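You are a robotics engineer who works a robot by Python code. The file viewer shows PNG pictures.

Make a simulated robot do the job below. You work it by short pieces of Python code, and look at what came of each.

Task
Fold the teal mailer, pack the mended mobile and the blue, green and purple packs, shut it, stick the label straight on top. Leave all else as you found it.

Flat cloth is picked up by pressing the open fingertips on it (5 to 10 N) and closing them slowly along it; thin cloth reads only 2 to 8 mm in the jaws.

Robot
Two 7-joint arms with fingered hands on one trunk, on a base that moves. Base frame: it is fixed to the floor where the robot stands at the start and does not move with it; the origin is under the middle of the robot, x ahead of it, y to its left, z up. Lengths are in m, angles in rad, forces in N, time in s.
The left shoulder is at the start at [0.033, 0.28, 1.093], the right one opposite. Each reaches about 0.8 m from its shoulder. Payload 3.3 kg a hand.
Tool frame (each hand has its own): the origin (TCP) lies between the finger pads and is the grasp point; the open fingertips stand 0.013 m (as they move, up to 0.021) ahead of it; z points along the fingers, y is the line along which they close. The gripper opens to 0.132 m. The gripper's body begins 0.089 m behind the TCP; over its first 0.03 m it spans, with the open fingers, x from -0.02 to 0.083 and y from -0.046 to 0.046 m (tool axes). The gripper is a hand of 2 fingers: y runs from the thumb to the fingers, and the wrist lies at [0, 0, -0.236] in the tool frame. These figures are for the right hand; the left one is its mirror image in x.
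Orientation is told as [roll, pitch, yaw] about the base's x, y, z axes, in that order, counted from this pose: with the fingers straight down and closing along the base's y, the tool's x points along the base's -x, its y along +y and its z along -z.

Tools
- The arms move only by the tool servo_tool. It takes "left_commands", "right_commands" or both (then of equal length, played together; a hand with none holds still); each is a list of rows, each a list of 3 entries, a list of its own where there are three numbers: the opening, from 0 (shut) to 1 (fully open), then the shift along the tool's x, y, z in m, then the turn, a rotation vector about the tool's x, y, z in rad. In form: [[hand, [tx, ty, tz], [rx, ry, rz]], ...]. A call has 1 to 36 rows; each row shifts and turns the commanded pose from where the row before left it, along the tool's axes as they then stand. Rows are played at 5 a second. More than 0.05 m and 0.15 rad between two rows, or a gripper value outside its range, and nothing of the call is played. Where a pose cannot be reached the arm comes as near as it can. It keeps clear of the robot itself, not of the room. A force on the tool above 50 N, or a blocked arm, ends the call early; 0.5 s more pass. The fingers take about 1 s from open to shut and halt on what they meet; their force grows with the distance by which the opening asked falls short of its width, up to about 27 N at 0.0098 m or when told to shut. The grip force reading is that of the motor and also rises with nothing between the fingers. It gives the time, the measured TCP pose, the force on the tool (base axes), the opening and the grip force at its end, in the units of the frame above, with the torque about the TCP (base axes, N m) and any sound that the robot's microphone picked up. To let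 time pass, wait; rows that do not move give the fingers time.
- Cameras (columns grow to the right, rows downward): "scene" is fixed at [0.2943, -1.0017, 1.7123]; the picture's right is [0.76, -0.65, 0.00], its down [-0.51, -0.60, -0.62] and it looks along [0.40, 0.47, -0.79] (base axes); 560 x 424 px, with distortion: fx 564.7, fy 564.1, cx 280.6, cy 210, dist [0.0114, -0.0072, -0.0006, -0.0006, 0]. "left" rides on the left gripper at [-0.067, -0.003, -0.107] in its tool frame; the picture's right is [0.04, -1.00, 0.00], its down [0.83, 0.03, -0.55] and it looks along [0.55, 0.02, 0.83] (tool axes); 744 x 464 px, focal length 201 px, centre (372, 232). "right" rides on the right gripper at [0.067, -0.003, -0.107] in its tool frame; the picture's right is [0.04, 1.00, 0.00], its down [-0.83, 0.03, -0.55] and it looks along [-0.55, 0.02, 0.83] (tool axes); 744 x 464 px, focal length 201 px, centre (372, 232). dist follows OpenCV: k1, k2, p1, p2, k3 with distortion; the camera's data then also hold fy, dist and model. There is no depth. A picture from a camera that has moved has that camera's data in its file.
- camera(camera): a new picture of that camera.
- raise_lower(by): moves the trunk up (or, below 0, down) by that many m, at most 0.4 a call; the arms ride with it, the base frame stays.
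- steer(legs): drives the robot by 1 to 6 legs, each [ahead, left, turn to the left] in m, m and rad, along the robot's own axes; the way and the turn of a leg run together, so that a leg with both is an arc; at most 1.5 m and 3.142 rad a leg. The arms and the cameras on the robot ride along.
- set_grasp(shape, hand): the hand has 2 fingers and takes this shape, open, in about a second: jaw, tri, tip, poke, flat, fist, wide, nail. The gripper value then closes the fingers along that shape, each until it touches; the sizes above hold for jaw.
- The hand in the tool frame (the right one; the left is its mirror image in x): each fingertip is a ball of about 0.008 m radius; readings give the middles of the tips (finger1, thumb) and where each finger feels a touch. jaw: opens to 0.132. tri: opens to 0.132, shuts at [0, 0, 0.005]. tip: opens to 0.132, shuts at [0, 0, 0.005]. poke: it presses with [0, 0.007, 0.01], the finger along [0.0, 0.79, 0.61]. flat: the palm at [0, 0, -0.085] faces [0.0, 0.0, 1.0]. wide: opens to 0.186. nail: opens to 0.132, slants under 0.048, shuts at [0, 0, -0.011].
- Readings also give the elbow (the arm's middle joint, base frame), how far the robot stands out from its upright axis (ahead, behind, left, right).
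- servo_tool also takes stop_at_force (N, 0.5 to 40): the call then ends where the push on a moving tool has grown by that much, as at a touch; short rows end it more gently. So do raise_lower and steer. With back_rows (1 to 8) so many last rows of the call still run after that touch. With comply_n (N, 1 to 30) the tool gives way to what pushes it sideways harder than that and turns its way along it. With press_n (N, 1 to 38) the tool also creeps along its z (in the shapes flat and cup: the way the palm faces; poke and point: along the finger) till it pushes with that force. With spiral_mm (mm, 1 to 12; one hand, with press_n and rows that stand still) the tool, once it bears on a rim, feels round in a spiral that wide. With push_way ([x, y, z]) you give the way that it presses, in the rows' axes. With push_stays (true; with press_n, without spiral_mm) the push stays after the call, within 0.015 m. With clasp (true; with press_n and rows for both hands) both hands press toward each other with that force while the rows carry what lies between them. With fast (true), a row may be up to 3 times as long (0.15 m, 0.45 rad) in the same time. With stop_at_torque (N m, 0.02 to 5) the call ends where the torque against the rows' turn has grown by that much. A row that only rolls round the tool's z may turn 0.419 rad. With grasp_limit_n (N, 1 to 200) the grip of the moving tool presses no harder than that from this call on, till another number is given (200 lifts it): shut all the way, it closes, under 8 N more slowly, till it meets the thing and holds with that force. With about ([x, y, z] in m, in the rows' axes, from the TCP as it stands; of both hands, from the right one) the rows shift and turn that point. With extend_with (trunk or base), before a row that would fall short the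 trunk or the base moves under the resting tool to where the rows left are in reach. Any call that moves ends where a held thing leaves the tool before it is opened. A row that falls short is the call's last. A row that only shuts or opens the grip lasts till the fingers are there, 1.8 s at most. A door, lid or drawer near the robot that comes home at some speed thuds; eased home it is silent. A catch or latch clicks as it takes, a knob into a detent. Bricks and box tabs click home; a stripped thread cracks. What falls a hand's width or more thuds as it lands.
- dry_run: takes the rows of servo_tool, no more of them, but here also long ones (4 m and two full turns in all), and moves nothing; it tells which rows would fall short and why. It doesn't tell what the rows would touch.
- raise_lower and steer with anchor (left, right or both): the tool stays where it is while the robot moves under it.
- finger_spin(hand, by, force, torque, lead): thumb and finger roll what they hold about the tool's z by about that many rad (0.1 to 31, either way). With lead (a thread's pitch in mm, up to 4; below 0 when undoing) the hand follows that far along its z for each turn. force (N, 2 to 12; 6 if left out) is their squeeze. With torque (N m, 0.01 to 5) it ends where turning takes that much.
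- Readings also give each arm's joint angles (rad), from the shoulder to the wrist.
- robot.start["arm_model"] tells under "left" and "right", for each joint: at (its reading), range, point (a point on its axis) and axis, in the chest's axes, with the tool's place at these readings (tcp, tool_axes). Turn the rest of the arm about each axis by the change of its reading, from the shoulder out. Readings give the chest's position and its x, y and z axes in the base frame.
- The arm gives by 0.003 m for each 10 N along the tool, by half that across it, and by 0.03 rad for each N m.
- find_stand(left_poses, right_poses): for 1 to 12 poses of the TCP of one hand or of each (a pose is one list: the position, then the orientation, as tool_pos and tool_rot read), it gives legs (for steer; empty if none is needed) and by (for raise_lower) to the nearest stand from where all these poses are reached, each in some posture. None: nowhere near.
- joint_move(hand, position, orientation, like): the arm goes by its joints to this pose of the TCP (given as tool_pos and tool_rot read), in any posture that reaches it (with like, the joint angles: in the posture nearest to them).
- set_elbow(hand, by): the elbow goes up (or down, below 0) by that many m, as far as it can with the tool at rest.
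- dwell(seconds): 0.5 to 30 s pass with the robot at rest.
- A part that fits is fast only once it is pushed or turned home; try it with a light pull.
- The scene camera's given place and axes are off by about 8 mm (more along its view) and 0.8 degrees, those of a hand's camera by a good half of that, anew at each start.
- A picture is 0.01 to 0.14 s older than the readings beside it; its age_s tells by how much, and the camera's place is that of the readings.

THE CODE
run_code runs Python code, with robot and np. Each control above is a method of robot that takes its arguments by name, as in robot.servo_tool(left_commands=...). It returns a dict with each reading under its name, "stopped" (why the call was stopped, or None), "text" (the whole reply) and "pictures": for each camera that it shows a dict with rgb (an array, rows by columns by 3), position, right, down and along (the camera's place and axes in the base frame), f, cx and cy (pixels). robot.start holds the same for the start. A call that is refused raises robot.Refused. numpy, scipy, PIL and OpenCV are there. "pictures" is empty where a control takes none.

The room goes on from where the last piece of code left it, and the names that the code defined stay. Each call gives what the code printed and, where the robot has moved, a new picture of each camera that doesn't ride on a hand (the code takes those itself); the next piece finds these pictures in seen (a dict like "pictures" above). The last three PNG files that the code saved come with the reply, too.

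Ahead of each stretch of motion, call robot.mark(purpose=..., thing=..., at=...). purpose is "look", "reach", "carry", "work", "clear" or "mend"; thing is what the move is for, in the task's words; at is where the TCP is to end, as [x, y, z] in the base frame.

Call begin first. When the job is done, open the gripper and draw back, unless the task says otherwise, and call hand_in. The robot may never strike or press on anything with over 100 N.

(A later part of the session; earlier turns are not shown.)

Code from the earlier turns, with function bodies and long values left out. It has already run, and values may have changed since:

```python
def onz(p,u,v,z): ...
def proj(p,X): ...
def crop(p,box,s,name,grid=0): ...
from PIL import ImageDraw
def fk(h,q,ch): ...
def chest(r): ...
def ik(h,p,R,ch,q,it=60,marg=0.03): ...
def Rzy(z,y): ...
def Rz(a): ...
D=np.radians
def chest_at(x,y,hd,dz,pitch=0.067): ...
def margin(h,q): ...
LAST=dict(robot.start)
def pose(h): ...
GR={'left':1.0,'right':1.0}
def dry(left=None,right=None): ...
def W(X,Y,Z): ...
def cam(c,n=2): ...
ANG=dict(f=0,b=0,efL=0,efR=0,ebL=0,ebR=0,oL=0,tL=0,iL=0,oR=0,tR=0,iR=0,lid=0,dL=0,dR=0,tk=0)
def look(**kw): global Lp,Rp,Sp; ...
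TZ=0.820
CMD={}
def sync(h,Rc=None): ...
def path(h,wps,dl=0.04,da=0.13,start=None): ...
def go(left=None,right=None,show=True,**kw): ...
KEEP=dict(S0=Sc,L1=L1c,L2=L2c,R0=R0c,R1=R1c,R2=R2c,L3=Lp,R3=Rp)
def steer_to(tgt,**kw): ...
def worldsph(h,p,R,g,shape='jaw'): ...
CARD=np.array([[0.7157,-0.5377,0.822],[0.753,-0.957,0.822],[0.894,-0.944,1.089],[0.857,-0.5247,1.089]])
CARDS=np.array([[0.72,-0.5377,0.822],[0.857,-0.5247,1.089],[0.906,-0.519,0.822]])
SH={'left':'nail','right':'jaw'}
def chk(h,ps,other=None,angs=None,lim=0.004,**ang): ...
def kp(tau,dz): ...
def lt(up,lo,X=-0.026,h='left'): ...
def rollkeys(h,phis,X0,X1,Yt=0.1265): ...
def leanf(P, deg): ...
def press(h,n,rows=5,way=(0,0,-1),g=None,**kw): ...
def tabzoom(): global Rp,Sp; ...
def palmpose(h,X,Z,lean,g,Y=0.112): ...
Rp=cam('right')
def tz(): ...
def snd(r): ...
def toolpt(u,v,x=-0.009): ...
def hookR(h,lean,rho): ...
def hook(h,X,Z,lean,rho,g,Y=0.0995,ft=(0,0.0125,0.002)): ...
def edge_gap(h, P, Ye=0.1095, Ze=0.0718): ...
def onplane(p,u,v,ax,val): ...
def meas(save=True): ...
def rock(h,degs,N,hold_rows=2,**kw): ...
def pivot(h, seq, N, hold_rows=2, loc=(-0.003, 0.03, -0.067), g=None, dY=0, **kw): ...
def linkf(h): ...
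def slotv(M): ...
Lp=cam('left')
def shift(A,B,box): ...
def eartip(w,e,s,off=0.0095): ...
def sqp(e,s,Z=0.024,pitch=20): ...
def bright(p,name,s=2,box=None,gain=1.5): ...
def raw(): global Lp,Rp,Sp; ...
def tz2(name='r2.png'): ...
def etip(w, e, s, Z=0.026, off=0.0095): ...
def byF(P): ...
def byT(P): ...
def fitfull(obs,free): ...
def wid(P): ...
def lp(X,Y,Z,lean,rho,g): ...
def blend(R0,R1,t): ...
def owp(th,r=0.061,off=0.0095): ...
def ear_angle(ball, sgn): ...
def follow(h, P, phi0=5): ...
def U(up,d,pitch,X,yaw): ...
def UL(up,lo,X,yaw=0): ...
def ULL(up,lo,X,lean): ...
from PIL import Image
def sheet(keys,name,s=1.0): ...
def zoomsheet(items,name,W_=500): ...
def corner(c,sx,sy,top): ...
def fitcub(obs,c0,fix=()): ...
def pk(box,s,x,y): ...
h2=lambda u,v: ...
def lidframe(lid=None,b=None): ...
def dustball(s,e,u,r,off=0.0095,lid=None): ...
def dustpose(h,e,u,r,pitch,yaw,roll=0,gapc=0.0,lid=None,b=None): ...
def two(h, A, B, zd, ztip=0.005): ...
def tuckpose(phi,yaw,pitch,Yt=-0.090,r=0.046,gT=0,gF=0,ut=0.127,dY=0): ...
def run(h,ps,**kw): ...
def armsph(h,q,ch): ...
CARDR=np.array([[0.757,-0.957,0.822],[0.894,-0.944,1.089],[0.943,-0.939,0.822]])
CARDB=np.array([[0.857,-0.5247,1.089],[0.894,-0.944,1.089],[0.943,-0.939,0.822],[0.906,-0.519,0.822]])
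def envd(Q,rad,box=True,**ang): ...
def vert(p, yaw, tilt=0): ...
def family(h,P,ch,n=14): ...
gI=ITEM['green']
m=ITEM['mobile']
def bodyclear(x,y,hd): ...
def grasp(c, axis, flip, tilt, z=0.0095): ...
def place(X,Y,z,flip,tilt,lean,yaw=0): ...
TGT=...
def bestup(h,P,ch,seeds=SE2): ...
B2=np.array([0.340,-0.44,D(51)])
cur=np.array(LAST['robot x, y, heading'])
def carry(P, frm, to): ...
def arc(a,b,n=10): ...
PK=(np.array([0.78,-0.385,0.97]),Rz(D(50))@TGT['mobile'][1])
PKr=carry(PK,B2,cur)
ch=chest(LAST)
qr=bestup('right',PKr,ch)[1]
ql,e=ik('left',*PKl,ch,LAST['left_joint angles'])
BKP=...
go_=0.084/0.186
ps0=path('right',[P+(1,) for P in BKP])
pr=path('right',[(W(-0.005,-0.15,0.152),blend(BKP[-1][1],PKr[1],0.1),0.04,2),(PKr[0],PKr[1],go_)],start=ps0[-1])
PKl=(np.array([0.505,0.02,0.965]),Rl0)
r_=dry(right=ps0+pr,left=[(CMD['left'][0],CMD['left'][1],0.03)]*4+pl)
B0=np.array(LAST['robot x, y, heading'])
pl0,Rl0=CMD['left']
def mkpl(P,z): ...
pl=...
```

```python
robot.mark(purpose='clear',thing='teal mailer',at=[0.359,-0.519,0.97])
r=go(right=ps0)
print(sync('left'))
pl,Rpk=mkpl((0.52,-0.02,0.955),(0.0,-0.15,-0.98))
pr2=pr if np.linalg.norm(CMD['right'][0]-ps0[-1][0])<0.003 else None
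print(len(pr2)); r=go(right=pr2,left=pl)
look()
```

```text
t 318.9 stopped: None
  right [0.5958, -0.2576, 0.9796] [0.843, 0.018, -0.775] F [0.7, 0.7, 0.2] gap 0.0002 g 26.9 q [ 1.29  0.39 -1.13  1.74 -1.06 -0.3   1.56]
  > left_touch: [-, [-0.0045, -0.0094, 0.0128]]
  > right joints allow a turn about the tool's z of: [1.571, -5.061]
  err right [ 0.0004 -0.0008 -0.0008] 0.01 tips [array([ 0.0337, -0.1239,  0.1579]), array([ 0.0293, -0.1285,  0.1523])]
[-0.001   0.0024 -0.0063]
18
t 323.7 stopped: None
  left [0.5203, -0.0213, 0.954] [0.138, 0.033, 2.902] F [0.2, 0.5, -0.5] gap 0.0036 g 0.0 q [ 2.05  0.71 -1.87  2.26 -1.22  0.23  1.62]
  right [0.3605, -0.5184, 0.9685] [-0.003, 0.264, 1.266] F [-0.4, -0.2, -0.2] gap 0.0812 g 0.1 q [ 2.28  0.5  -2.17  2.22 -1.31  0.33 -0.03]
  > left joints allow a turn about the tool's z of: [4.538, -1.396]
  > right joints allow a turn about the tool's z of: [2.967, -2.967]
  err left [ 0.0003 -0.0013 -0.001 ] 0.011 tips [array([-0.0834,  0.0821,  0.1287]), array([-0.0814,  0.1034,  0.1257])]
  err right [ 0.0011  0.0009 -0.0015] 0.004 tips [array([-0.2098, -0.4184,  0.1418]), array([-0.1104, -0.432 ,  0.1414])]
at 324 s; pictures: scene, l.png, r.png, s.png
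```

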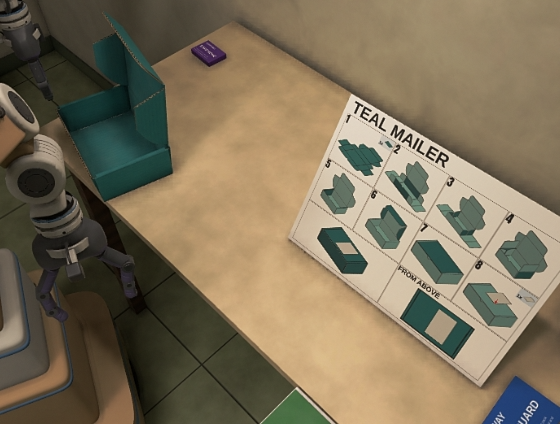

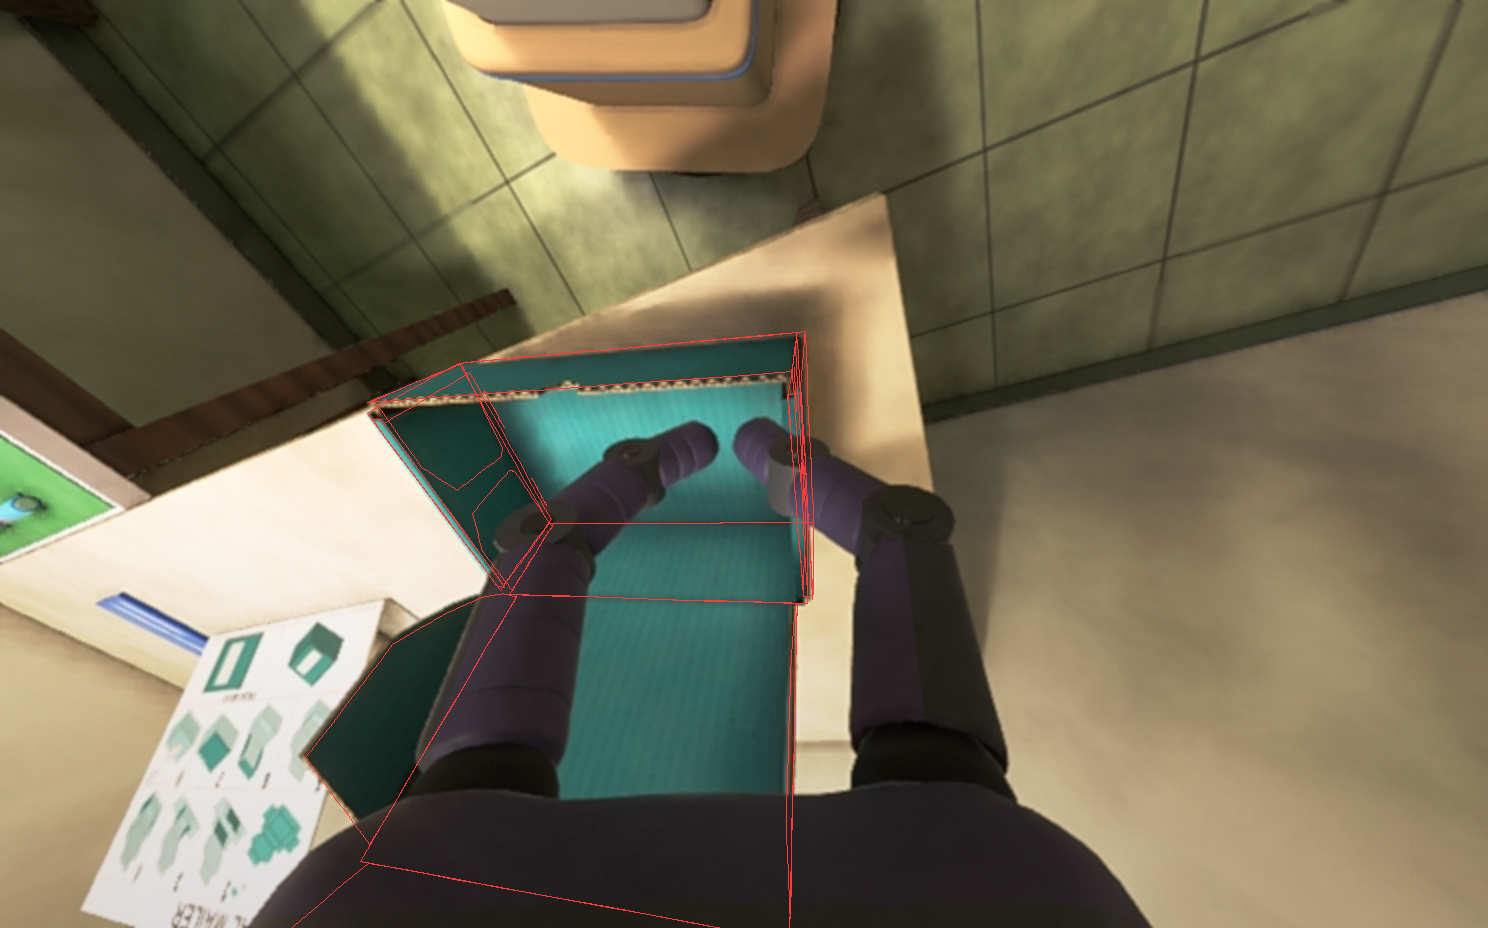

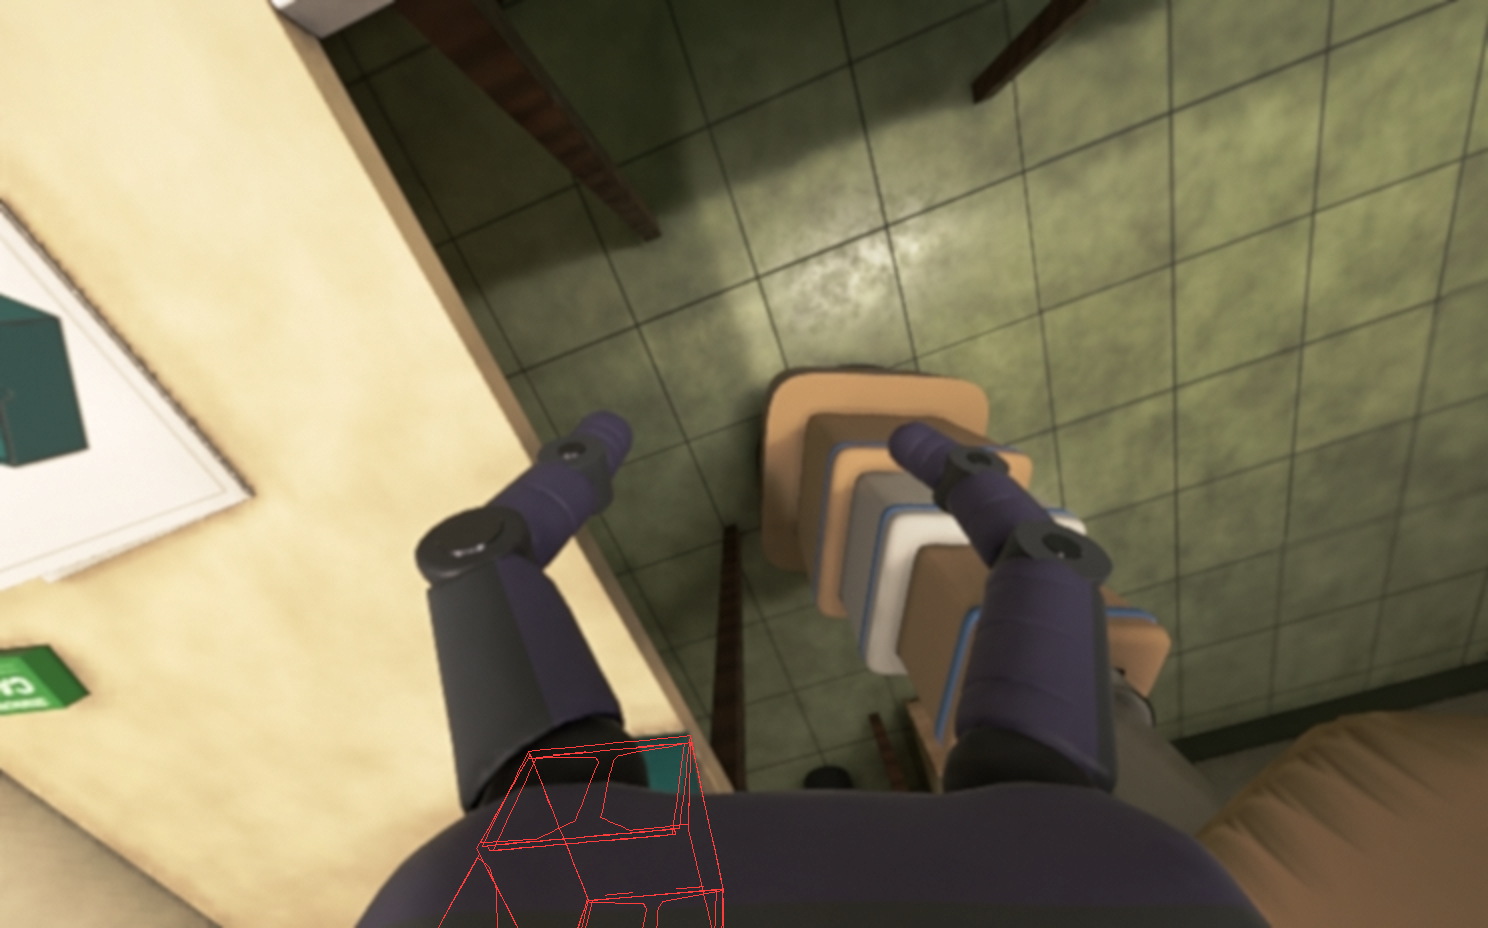

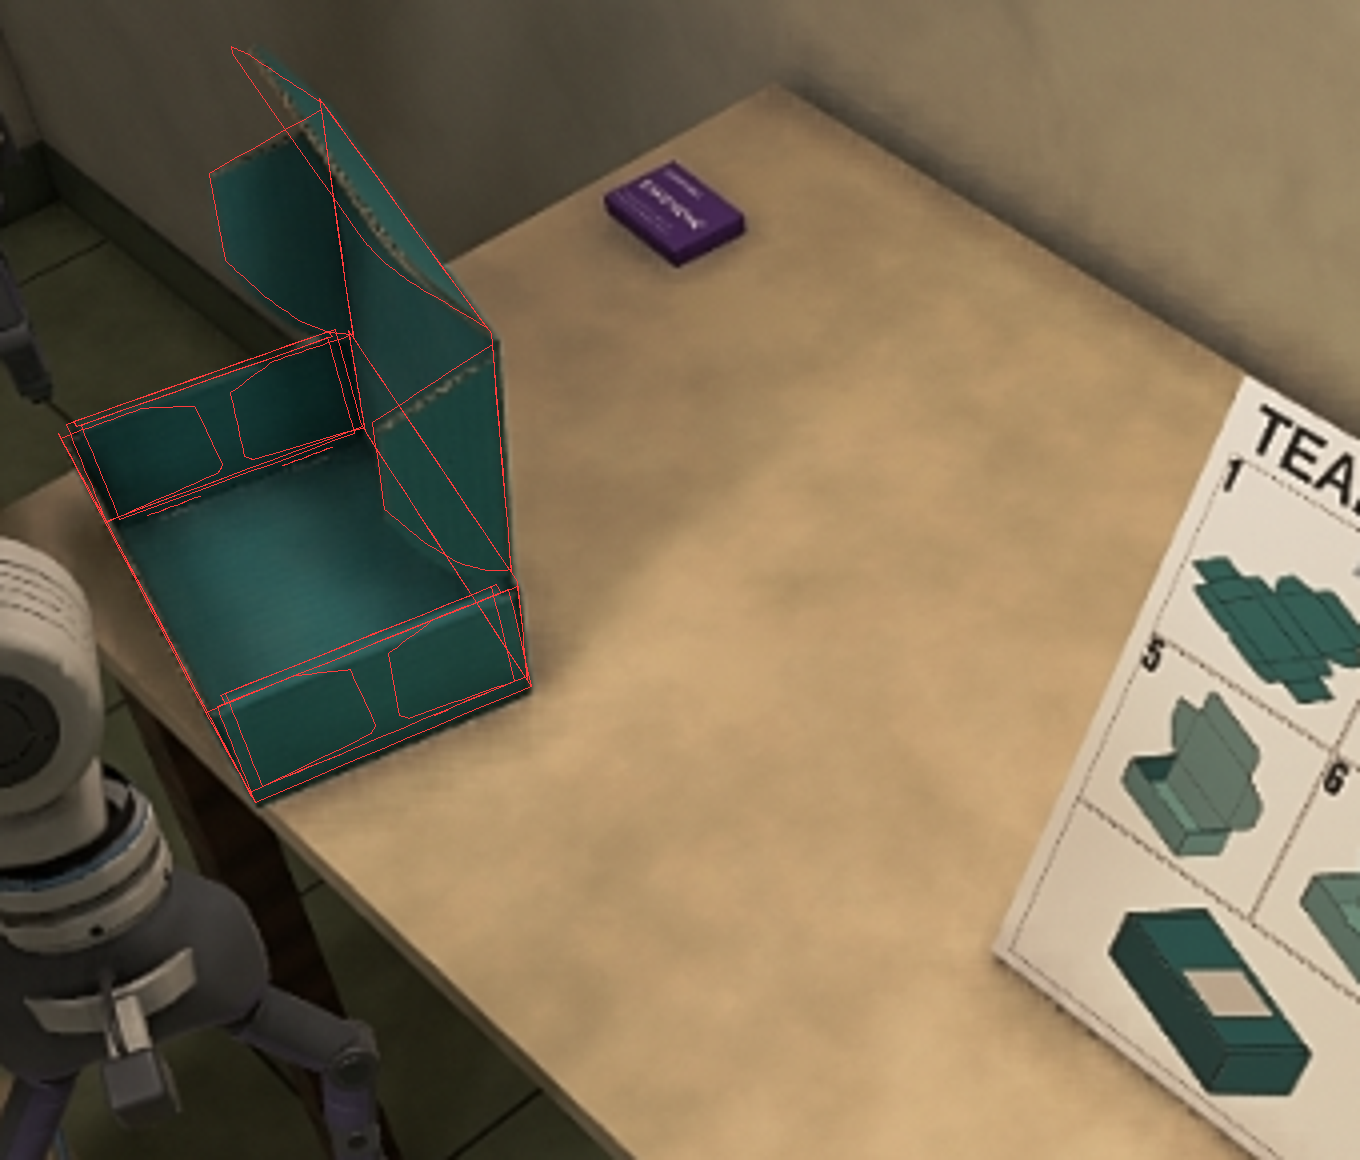

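```python
B0=np.array(LAST['robot x, y, heading']); ch0=chest(LAST)
for b in arc(B0,np.array(B2),10):
    ch=carry(ch0,B0,b); o=[]
    for h in ('left','right'):
        A,pts=armsph(h,np.array(LAST[h+'_joint angles']),ch); q=carry(pose(h),B0,b); Q,rad,N=worldsph(h,*q,GR[h],SH[h])
        d=envd(np.r_[A[:,:3],Q],np.r_[A[:,3],rad]); o.append({k:round(float(v),3) for k,v in d.items()})
    print(np.round(b,2),bodyclear(*b),o)
print(carry(pose('right'),B0,np.array(B2)), TGT)
crop(Lp,(0,190,100,300),8,'a.png')
```

```text
[ 0.15 -0.13 -0.31] [0.052 0.218 0.202 0.482] [{'card': 0.536, 'wall': 0.486, 'table': 0.12, 'box': 0.047}, {'card': 0.331, 'wall': 0.687, 'table': 0.176, 'box': 0.296}]
[ 0.15 -0.17 -0.19] [0.069 0.226 0.213 0.453] [{'card': 0.544, 'wall': 0.525, 'table': 0.12, 'box': 0.05}, {'card': 0.289, 'wall': 0.644, 'table': 0.151, 'box': 0.277}]
[ 0.15 -0.21 -0.07] [0.085 0.231 0.221 0.426] [{'card': 0.552, 'wall': 0.545, 'table': 0.12, 'box': 0.057}, {'card': 0.247, 'wall': 0.598, 'table': 0.137, 'box': 0.258}]
[ 0.16 -0.24  0.05] [0.1   0.233 0.227 0.401] [{'card': 0.558, 'wall': 0.565, 'table': 0.12, 'box': 0.066}, {'card': 0.206, 'wall': 0.552, 'table': 0.136, 'box': 0.238}]
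[ 0.18 -0.28  0.17] [0.115 0.217 0.208 0.359] [{'card': 0.564, 'wall': 0.585, 'table': 0.122, 'box': 0.075}, {'card': 0.166, 'wall': 0.507, 'table': 0.136, 'box': 0.218}]
[ 0.2  -0.31  0.29] [0.128 0.193 0.181 0.311] [{'card': 0.568, 'wall': 0.604, 'table': 0.126, 'box': 0.086}, {'card': 0.13, 'wall': 0.464, 'table': 0.136, 'box': 0.199}]
[ 0.22 -0.35  0.41] [0.141 0.166 0.151 0.266] [{'card': 0.572, 'wall': 0.622, 'table': 0.131, 'box': 0.097}, {'card': 0.103, 'wall': 0.422, 'table': 0.136, 'box': 0.18}]
[ 0.24 -0.38  0.53] [0.153 0.137 0.12  0.227] [{'card': 0.574, 'wall': 0.64, 'table': 0.137, 'box': 0.107}, {'card': 0.094, 'wall': 0.384, 'table': 0.136, 'box': 0.162}]
[ 0.27 -0.4   0.65] [0.164 0.107 0.087 0.192] [{'card': 0.575, 'wall': 0.653, 'table': 0.143, 'box': 0.117}, {'card': 0.097, 'wall': 0.348, 'table': 0.136, 'box': 0.145}]
[ 0.31 -0.42  0.77] [0.129 0.074 0.054 0.164] [{'card': 0.575, 'wall': 0.663, 'table': 0.15, 'box': 0.126}, {'card': 0.089, 'wall': 0.295, 'table': 0.136, 'box': 0.132}]
[ 0.34 -0.44  0.89] [0.071 0.041 0.02  0.142] [{'card': 0.574, 'wall': 0.673, 'table': 0.157, 'box': 0.133}, {'card': 0.106, 'wall': 0.247, 'table': 0.136, 'box': 0.121}]
(array([ 0.7795, -0.3836,  0.9685]), array([[ 0.751 , -0.6278,  0.2049],
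       [-0.6066, -0.7784, -0.1616],
       [ 0.2609, -0.0029, -0.9653]])) {'mobile': (array([ 1.0264, -0.6885,  0.8343]), array([[ 0.0189, -0.9998,  0.0051],
       [-0.9657, -0.0195, -0.2588],
       [ 0.2588,  0.    , -0.9659]])), 'green': (array([ 1.0158, -0.4535,  0.8343]), array([[-0.9547,  0.1521, -0.2558],
       [ 0.1469,  0.9884,  0.0394],
       [ 0.2588,  0.    , -0.9659]])), 'green2': (array([ 1.0132, -0.4531,  0.8343]), array([[ 0.9547, -0.1521,  0.2558],
       [-0.1469, -0.9884, -0.0394],
       [ 0.2588,  0.    , -0.9659]])), 'blue': (array([ 0.7412, -1.0323,  0.8343]), array([[-0.956 , -0.1431, -0.2562],
       [-0.1382,  0.9897, -0.037 ],
       [ 0.2588,  0.    , -0.9659]])), 'blue2': (array([ 0.7387, -1.0327,  0.8343]), array([[ 0.956 ,  0.1431,  0.2562],
       [ 0.1382, -0.9897,  0.037 ],
       [ 0.2588,  0.    , -0.9659]])), 'purple': (array([0.9309, 0.0157, 0.8338]), array([[-0.025 ,  0.9996, -0.0144],
       [ 0.8657,  0.0289,  0.4998],
       [ 0.5   ,  0.    , -0.866 ]])), 'box': (array([ 0.5902, -0.1273,  0.8389]), array([[ 0.1272,  0.9818,  0.1409],
       [ 0.9579, -0.1584,  0.2394],
       [ 0.2574,  0.1045, -0.9606]]))}
at 324 s; pictures: a.png
```

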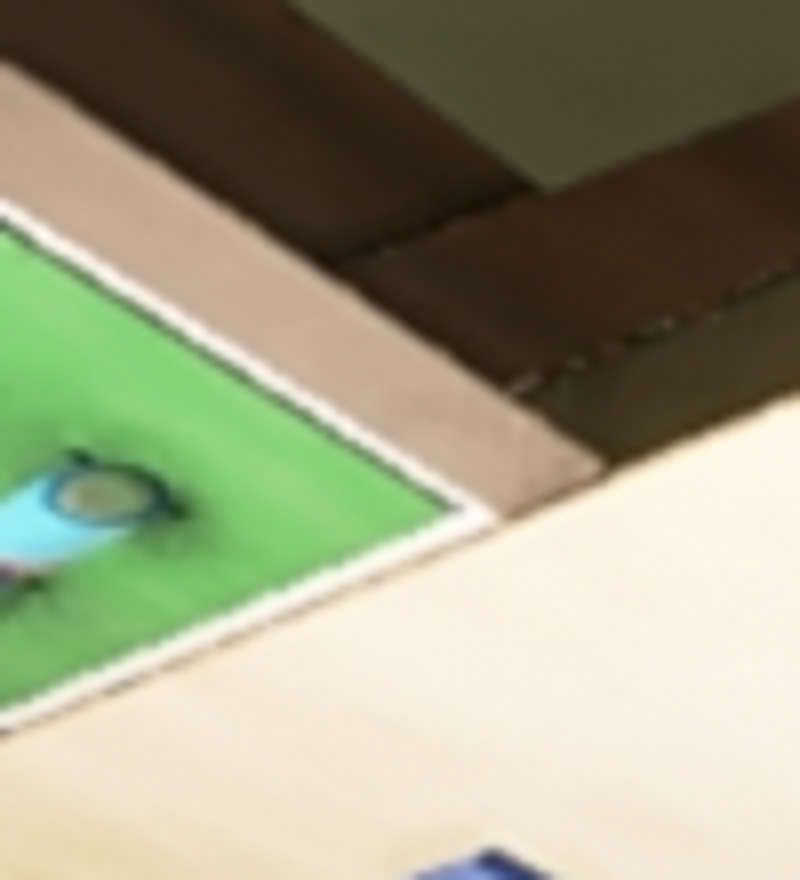

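```python
robot.mark(purpose='reach',thing='mended mobile',at=[1.026,-0.689,0.834])
r=steer_to([0.336,-0.44,B2[2]])
print(bodyclear(*LAST['robot x, y, heading']))
look(); KEEP['R7']=Rp; KEEP['L7']=Lp
bright(Rp,'r.png'); bright(Lp,'l.png')
```

```text
t 327.2 stopped: None
  left [0.3652, -0.0511, 0.9542] [0.14, 0.032, -2.176] F [-0.1, 0.1, -0.5] gap 0.0036 g 0.0 q [ 2.05  0.71 -1.87  2.26 -1.22  0.23  1.62]
  right [0.7702, -0.3781, 0.9687] [-0.003, 0.263, 2.47] F [0.7, -0.7, -0.8] gap 0.0812 g 0.1 q [ 2.28  0.5  -2.17  2.22 -1.31  0.34 -0.03]
  > cut short: leg 1
[0.3366, -0.443, 0.902] [0.3405, -0.4318, 1.1935]
[0.07  0.045 0.024 0.139]
at 327 s; pictures: scene, s.png, r.png, l.png
```

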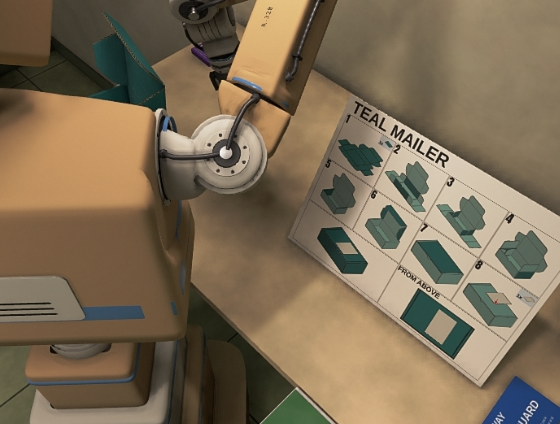

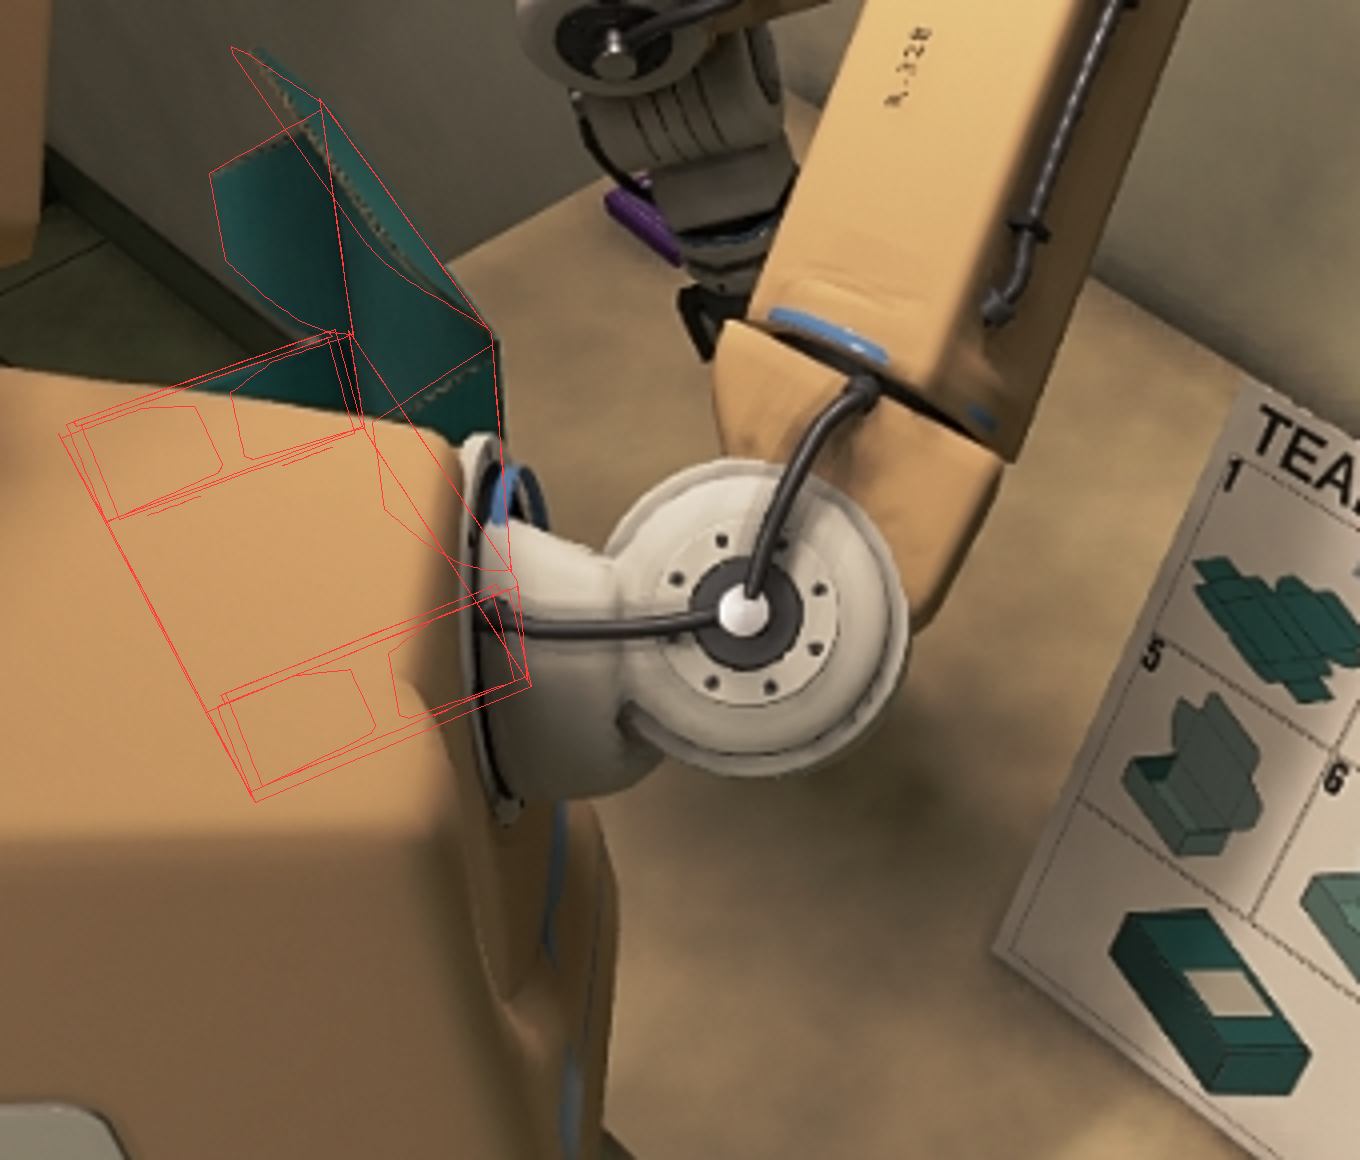

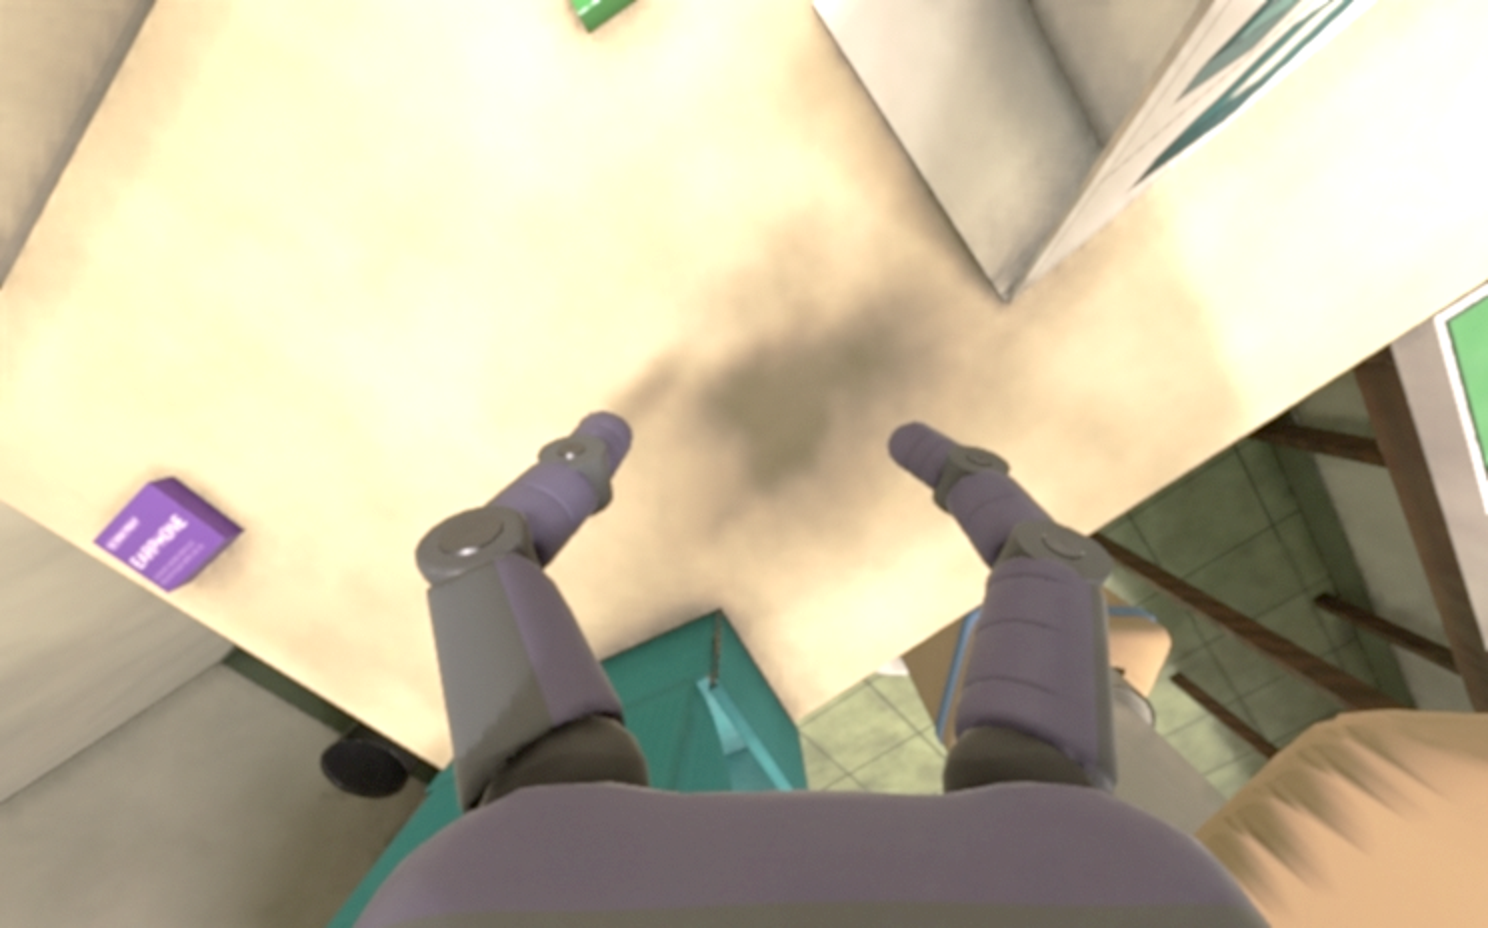

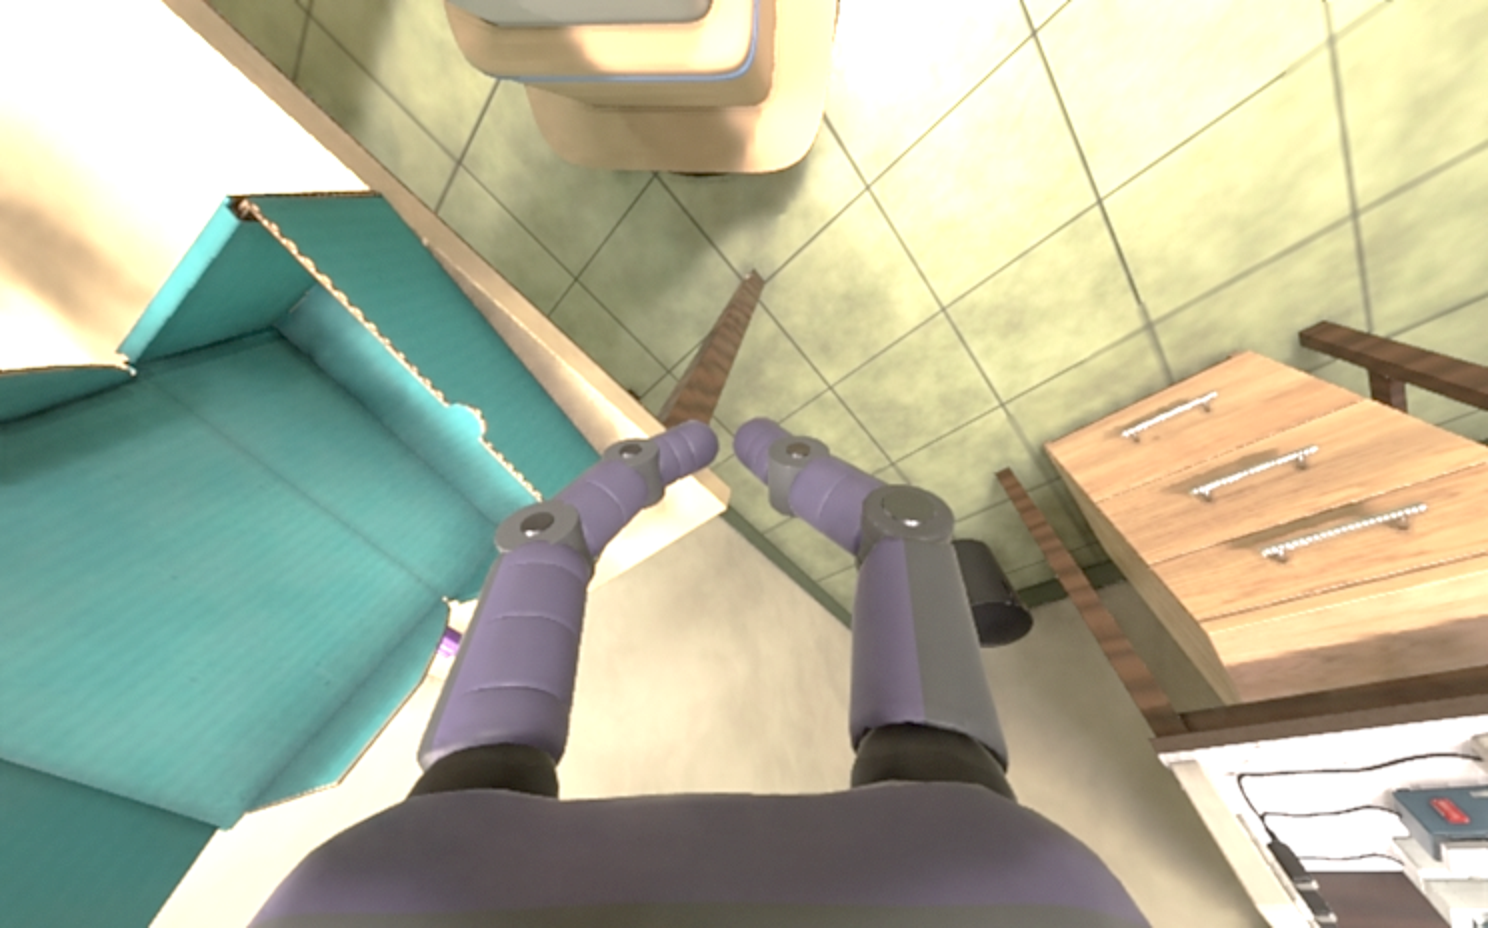

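```python
print(r['text'])
print(CARD,CARDS,CARDR,CARDB)
ch=chest(LAST); q=np.array(LAST['right_joint angles'])
def track(h,ps,q=None,ch=None,show=True,held=None):
    q=np.array(LAST[h+'_joint angles']) if q is None else q; ch=chest(LAST) if ch is None else ch; out=[]
    for i,(p,R,g) in enumerate(ps):
        q,e=ik(h,p,R,ch,q,40); A,pts=armsph(h,q,ch); Q,rad,N=worldsph(h,p,R,g,SH[h])
        da=envd(A[:,:3],A[:,3]); dh=envd(Q,rad); out.append(q)
        if show: print(i,np.round(p,3),'e%.3f'%e,'el',np.round(pts[3],2),'m%.2f'%margin(h,q),'arm',{k:round(float(v),3) for k,v in da.items() if v<0.08},'hand',{k:round(float(v),3) for k,v in dh.items() if v<0.06})
    return out
Pm,Rm=grasp(m,0,1,-15); R0=CMD['right'][1]; g=GR['right']
ps=path('right',[((0.88,-0.40,0.96),blend(R0,Rm,0.45),g),((0.97,-0.45,0.945),blend(R0,Rm,0.85),g),((1.01,-0.53,0.93),Rm,g),((1.02,-0.62,0.90),Rm,g),(Pm+[0,0.008,0.03],Rm,g),(Pm,Rm,g)])
qs=track('right',ps); dry(right=ps)
```

```text
t: 327.2
left_tool_pos: [0.3652, -0.0511, 0.9542]
left_tool_rot: [0.14, 0.032, -2.176]
left_force: [-0.1, 0.1, -0.5]
left_torque: [-0.03, 0.0, -0.04]
left_finger_gap: 0.0036
left_grasp_force: 0.0
left_shape: jaw
left_fingertips: [[-0.0003, 0.0096, 0.0046], [0.0, -0.012, 0.0046]]
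left_joint angles: [2.053, 0.712, -1.866, 2.258, -1.22, 0.229, 1.621]
left_elbow: [0.1324, 0.0315, 1.2924]
right_tool_pos: [0.7702, -0.3781, 0.9687]
right_tool_rot: [-0.003, 0.263, 2.47]
right_force: [0.7, -0.7, -0.8]
right_torque: [0.01, -0.04, 0.03]
right_finger_gap: 0.0812
right_grasp_force: 0.1
right_shape: wide
right_fingertips: [[0.0003, 0.0491, 0.0047], [-0.0007, -0.0512, 0.0051]]
right_joint angles: [2.285, 0.496, -2.169, 2.222, -1.307, 0.335, -0.028]
right_elbow: [0.7975, -0.4984, 1.3474]
trunk travel left (down, up): [-0.475, 0.286]
robot x, y, heading: [0.3366, -0.443, 0.902]
stands out: [0.395, 0.308, 0.517, 0.468]
chest position: [0.3405, -0.4318, 1.1935]
chest axes: [[0.6223, 0.7823, -0.0295], [-0.7826, 0.6225, -0.0004], [0.018, 0.0233, 0.9996]]
cut short: leg 1
[[ 0.7157 -0.5377  0.822 ]
 [ 0.753  -0.957   0.822 ]
 [ 0.894  -0.944   1.089 ]
 [ 0.857  -0.5247  1.089 ]] [[ 0.72   -0.5377  0.822 ]
 [ 0.857  -0.5247  1.089 ]
 [ 0.906  -0.519   0.822 ]] [[ 0.757 -0.957  0.822]
 [ 0.894 -0.944  1.089]
 [ 0.943 -0.939  0.822]] [[ 0.857  -0.5247  1.089 ]
 [ 0.894  -0.944   1.089 ]
 [ 0.943  -0.939   0.822 ]
 [ 0.906  -0.519   0.822 ]]
0 [ 0.799 -0.384  0.967] e0.000 el [ 0.81 -0.51  1.34] m0.14 arm {} hand {}
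1 [ 0.826 -0.389  0.965] e0.000 el [ 0.81 -0.52  1.34] m0.12 arm {} hand {}
2 [ 0.853 -0.395  0.962] e0.000 el [ 0.82 -0.52  1.33] m0.11 arm {} hand {}
3 [ 0.88 -0.4   0.96] e0.000 el [ 0.82 -0.52  1.32] m0.10 arm {} hand {}
4 [ 0.91  -0.417  0.955] e0.000 el [ 0.83 -0.53  1.32] m0.10 arm {} hand {}
5 [ 0.94  -0.433  0.95 ] e0.000 el [ 0.83 -0.54  1.31] m0.09 arm {} hand {}
6 [ 0.97  -0.45   0.945] e0.000 el [ 0.84 -0.53  1.3 ] m0.03 arm {} hand {}
7 [ 0.983 -0.477  0.94 ] e0.000 el [ 0.84 -0.55  1.29] m0.03 arm {} hand {'card': 0.053}
8 [ 0.997 -0.503  0.935] e0.000 el [ 0.85 -0.56  1.28] m0.03 arm {'wall': 0.066} hand {'card': 0.053, 'wall': 0.052}
9 [ 1.01 -0.53  0.93] e0.000 el [ 0.85 -0.58  1.27] m0.03 arm {'wall': 0.05} hand {'card': 0.059, 'wall': 0.04}
10 [ 1.013 -0.56   0.92 ] e0.000 el [ 0.85 -0.6   1.26] m0.03 arm {'wall': 0.049} hand {'card': 0.058, 'wall': 0.039}
11 [ 1.017 -0.59   0.91 ] e0.000 el [ 0.85 -0.62  1.26] m0.03 arm {'wall': 0.047} hand {'card': 0.057, 'wall': 0.038}
12 [ 1.02 -0.62  0.9 ] e0.000 el [ 0.85 -0.64  1.25] m0.03 arm {'card': 0.074, 'wall': 0.045} hand {'card': 0.056, 'wall': 0.038}
13 [ 1.023 -0.65   0.882] e0.000 el [ 0.85 -0.66  1.23] m0.03 arm {'card': 0.063, 'wall': 0.043} hand {'card': 0.053, 'wall': 0.037, 'table': 0.049}
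14 [ 1.026 -0.68   0.864] e0.000 el [ 0.85 -0.68  1.22] m0.03 arm {'card': 0.053, 'wall': 0.041} hand {'card': 0.05, 'wall': 0.036, 'table': 0.031}
15 [ 1.026 -0.688  0.834] e0.000 el [ 0.85 -0.67  1.21] m0.03 arm {'card': 0.043, 'wall': 0.042} hand {'card': 0.044, 'wall': 0.037, 'table': 0.001}
DRY 16 every row is in reach
right fingertips at the last pose, as now bent (base frame): [[0.978, -0.69, 0.829], [1.078, -0.688, 0.829]]
at 327 s; pictures: scene
```

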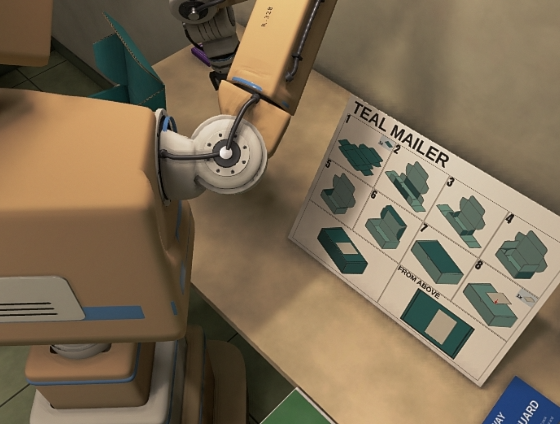

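```python
robot.mark(purpose='reach',thing='mended mobile',at=[1.026,-0.689,0.834])
def actual(h='right'):
    A,pts=armsph(h,np.array(LAST[h+'_joint angles']),chest(LAST)); Q,rad,N=worldsph(h,*pose(h),GR[h],SH[h])
    print('elbow',LAST[h+'_elbow'],'arm',{k:round(float(v),3) for k,v in envd(A[:,:3],A[:,3]).items()},'hand',{k:round(float(v),3) for k,v in envd(Q,rad).items()},'chest',LAST['chest position'])
r=go(right=ps[:9]); actual()
Rp=cam('right'); KEEP['R8']=Rp; bright(Rp,'r.png')
qs=track('right',ps[9:])
```

```text
t 330.0 stopped: None
  right [0.9991, -0.5039, 0.9373] [0.005, 0.261, 1.64] F [0.3, 0.6, 0.0] gap 0.0812 g 0.1 q [ 2.15  0.81 -2.58  1.25 -1.39  0.42 -0.5 ]
  > right joints allow a turn about the tool's z of: [3.491, -2.443]
  err right [ 0.0024 -0.0006  0.0023] 0.007 tips [array([ 0.4196, -0.3205,  0.111 ]), array([ 0.5171, -0.297 ,  0.1098])]
elbow [0.8483, -0.5687, 1.2828] arm {'card': 0.1, 'wall': 0.068, 'table': 0.242, 'box': 0.32} hand {'card': 0.055, 'wall': 0.05, 'table': 0.104, 'box': 0.359} chest [0.3406, -0.432, 1.192]
0 [ 1.01 -0.53  0.93] e0.000 el [ 0.85 -0.58  1.27] m0.03 arm {'wall': 0.05} hand {'card': 0.059, 'wall': 0.04}
1 [ 1.013 -0.56   0.92 ] e0.000 el [ 0.85 -0.6   1.26] m0.03 arm {'wall': 0.049} hand {'card': 0.058, 'wall': 0.039}
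2 [ 1.017 -0.59   0.91 ] e0.000 el [ 0.85 -0.62  1.25] m0.03 arm {'wall': 0.047} hand {'card': 0.057, 'wall': 0.038}
3 [ 1.02 -0.62  0.9 ] e0.000 el [ 0.85 -0.65  1.25] m0.03 arm {'card': 0.073, 'wall': 0.045} hand {'card': 0.056, 'wall': 0.038}
4 [ 1.023 -0.65   0.882] e0.000 el [ 0.85 -0.66  1.23] m0.03 arm {'card': 0.061, 'wall': 0.043} hand {'card': 0.053, 'wall': 0.037, 'table': 0.049}
5 [ 1.026 -0.68   0.864] e0.000 el [ 0.85 -0.68  1.22] m0.03 arm {'card': 0.052, 'wall': 0.041} hand {'card': 0.05, 'wall': 0.036, 'table': 0.031}
6 [ 1.026 -0.688  0.834] e0.000 el [ 0.85 -0.67  1.21] m0.03 arm {'card': 0.042, 'wall': 0.042} hand {'card': 0.044, 'wall': 0.037, 'table': 0.001}
at 330 s; pictures: scene, r.png
```

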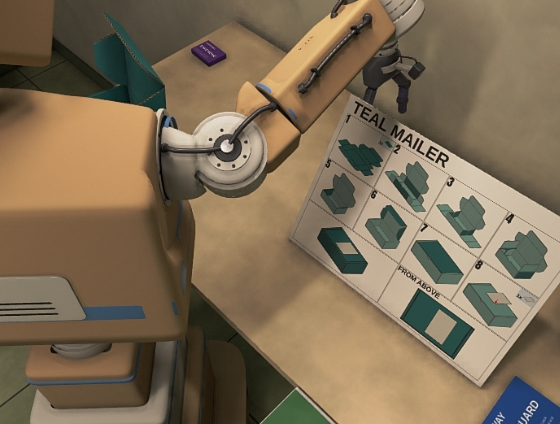

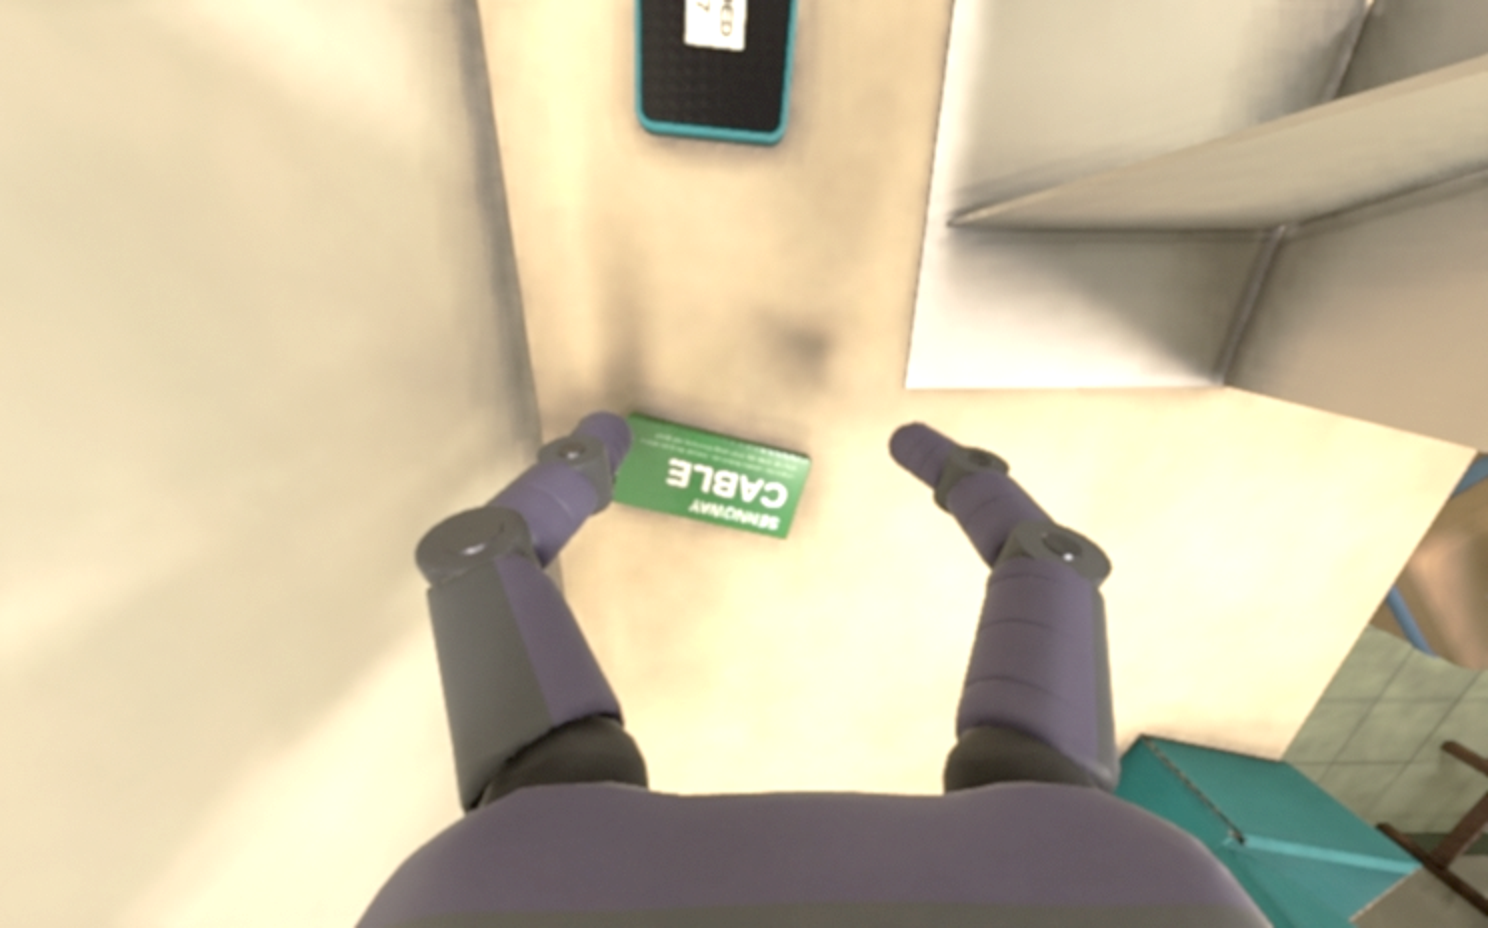

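```python
def drawcub(P,cs,name,box=None,s=2,polys=()):
    box=box or (0,0,P['rgb'].shape[1],P['rgb'].shape[0])
    im=Image.fromarray(np.array(P['rgb']).astype(np.uint8)).crop(box); im=im.resize((int(im.width*s),int(im.height*s)),Image.BICUBIC); d=ImageDraw.Draw(im)
    PL=[np.array([corner(c,sx,sy,t) for sx,sy in ((1,1),(1,-1),(-1,-1),(-1,1))]) for c in cs for t in (0,1)]+list(polys)
    for n,w in enumerate(PL):
        for a_,b_ in zip(w,np.roll(w,-1,0)):
            L=a_+np.linspace(0,1,12)[:,None]*(b_-a_); L=L[(L-P['position'])@P['along']>0.01]
            if len(L)>1: d.line([tuple(x) for x in (proj(P,L)-np.array(box[:2])+.5)*s],fill=(255,0,0) if n%2 else (255,255,0),width=1)
    im.save(name)
WALL=np.array([[1.075-0.0785*(y-0.09),y,TZ] for y in (-0.3,-1.0)])
drawcub(Rp,[m,gI],'a.png',(200,0,744,320),3,polys=[CARDS,WALL,CARD])
for u,v in [(238,0),(271,220),(453,193),(476,0),(474,111),(611,192)]: print(onz(Rp,u,v,TZ).round(4))
crop(Rp,(290,190,420,280),10,'b.png',10)
```

```text
[ 1.136  -0.6653  0.82  ]
[ 1.1193 -0.4647  0.82  ]
[ 0.9058 -0.5187  0.82  ]
[ 0.9256 -0.6898  0.82  ]
[ 0.9038 -0.6042  0.82  ]
[ 0.7157 -0.539   0.82  ]
at 330 s; pictures: a.png, b.png
```

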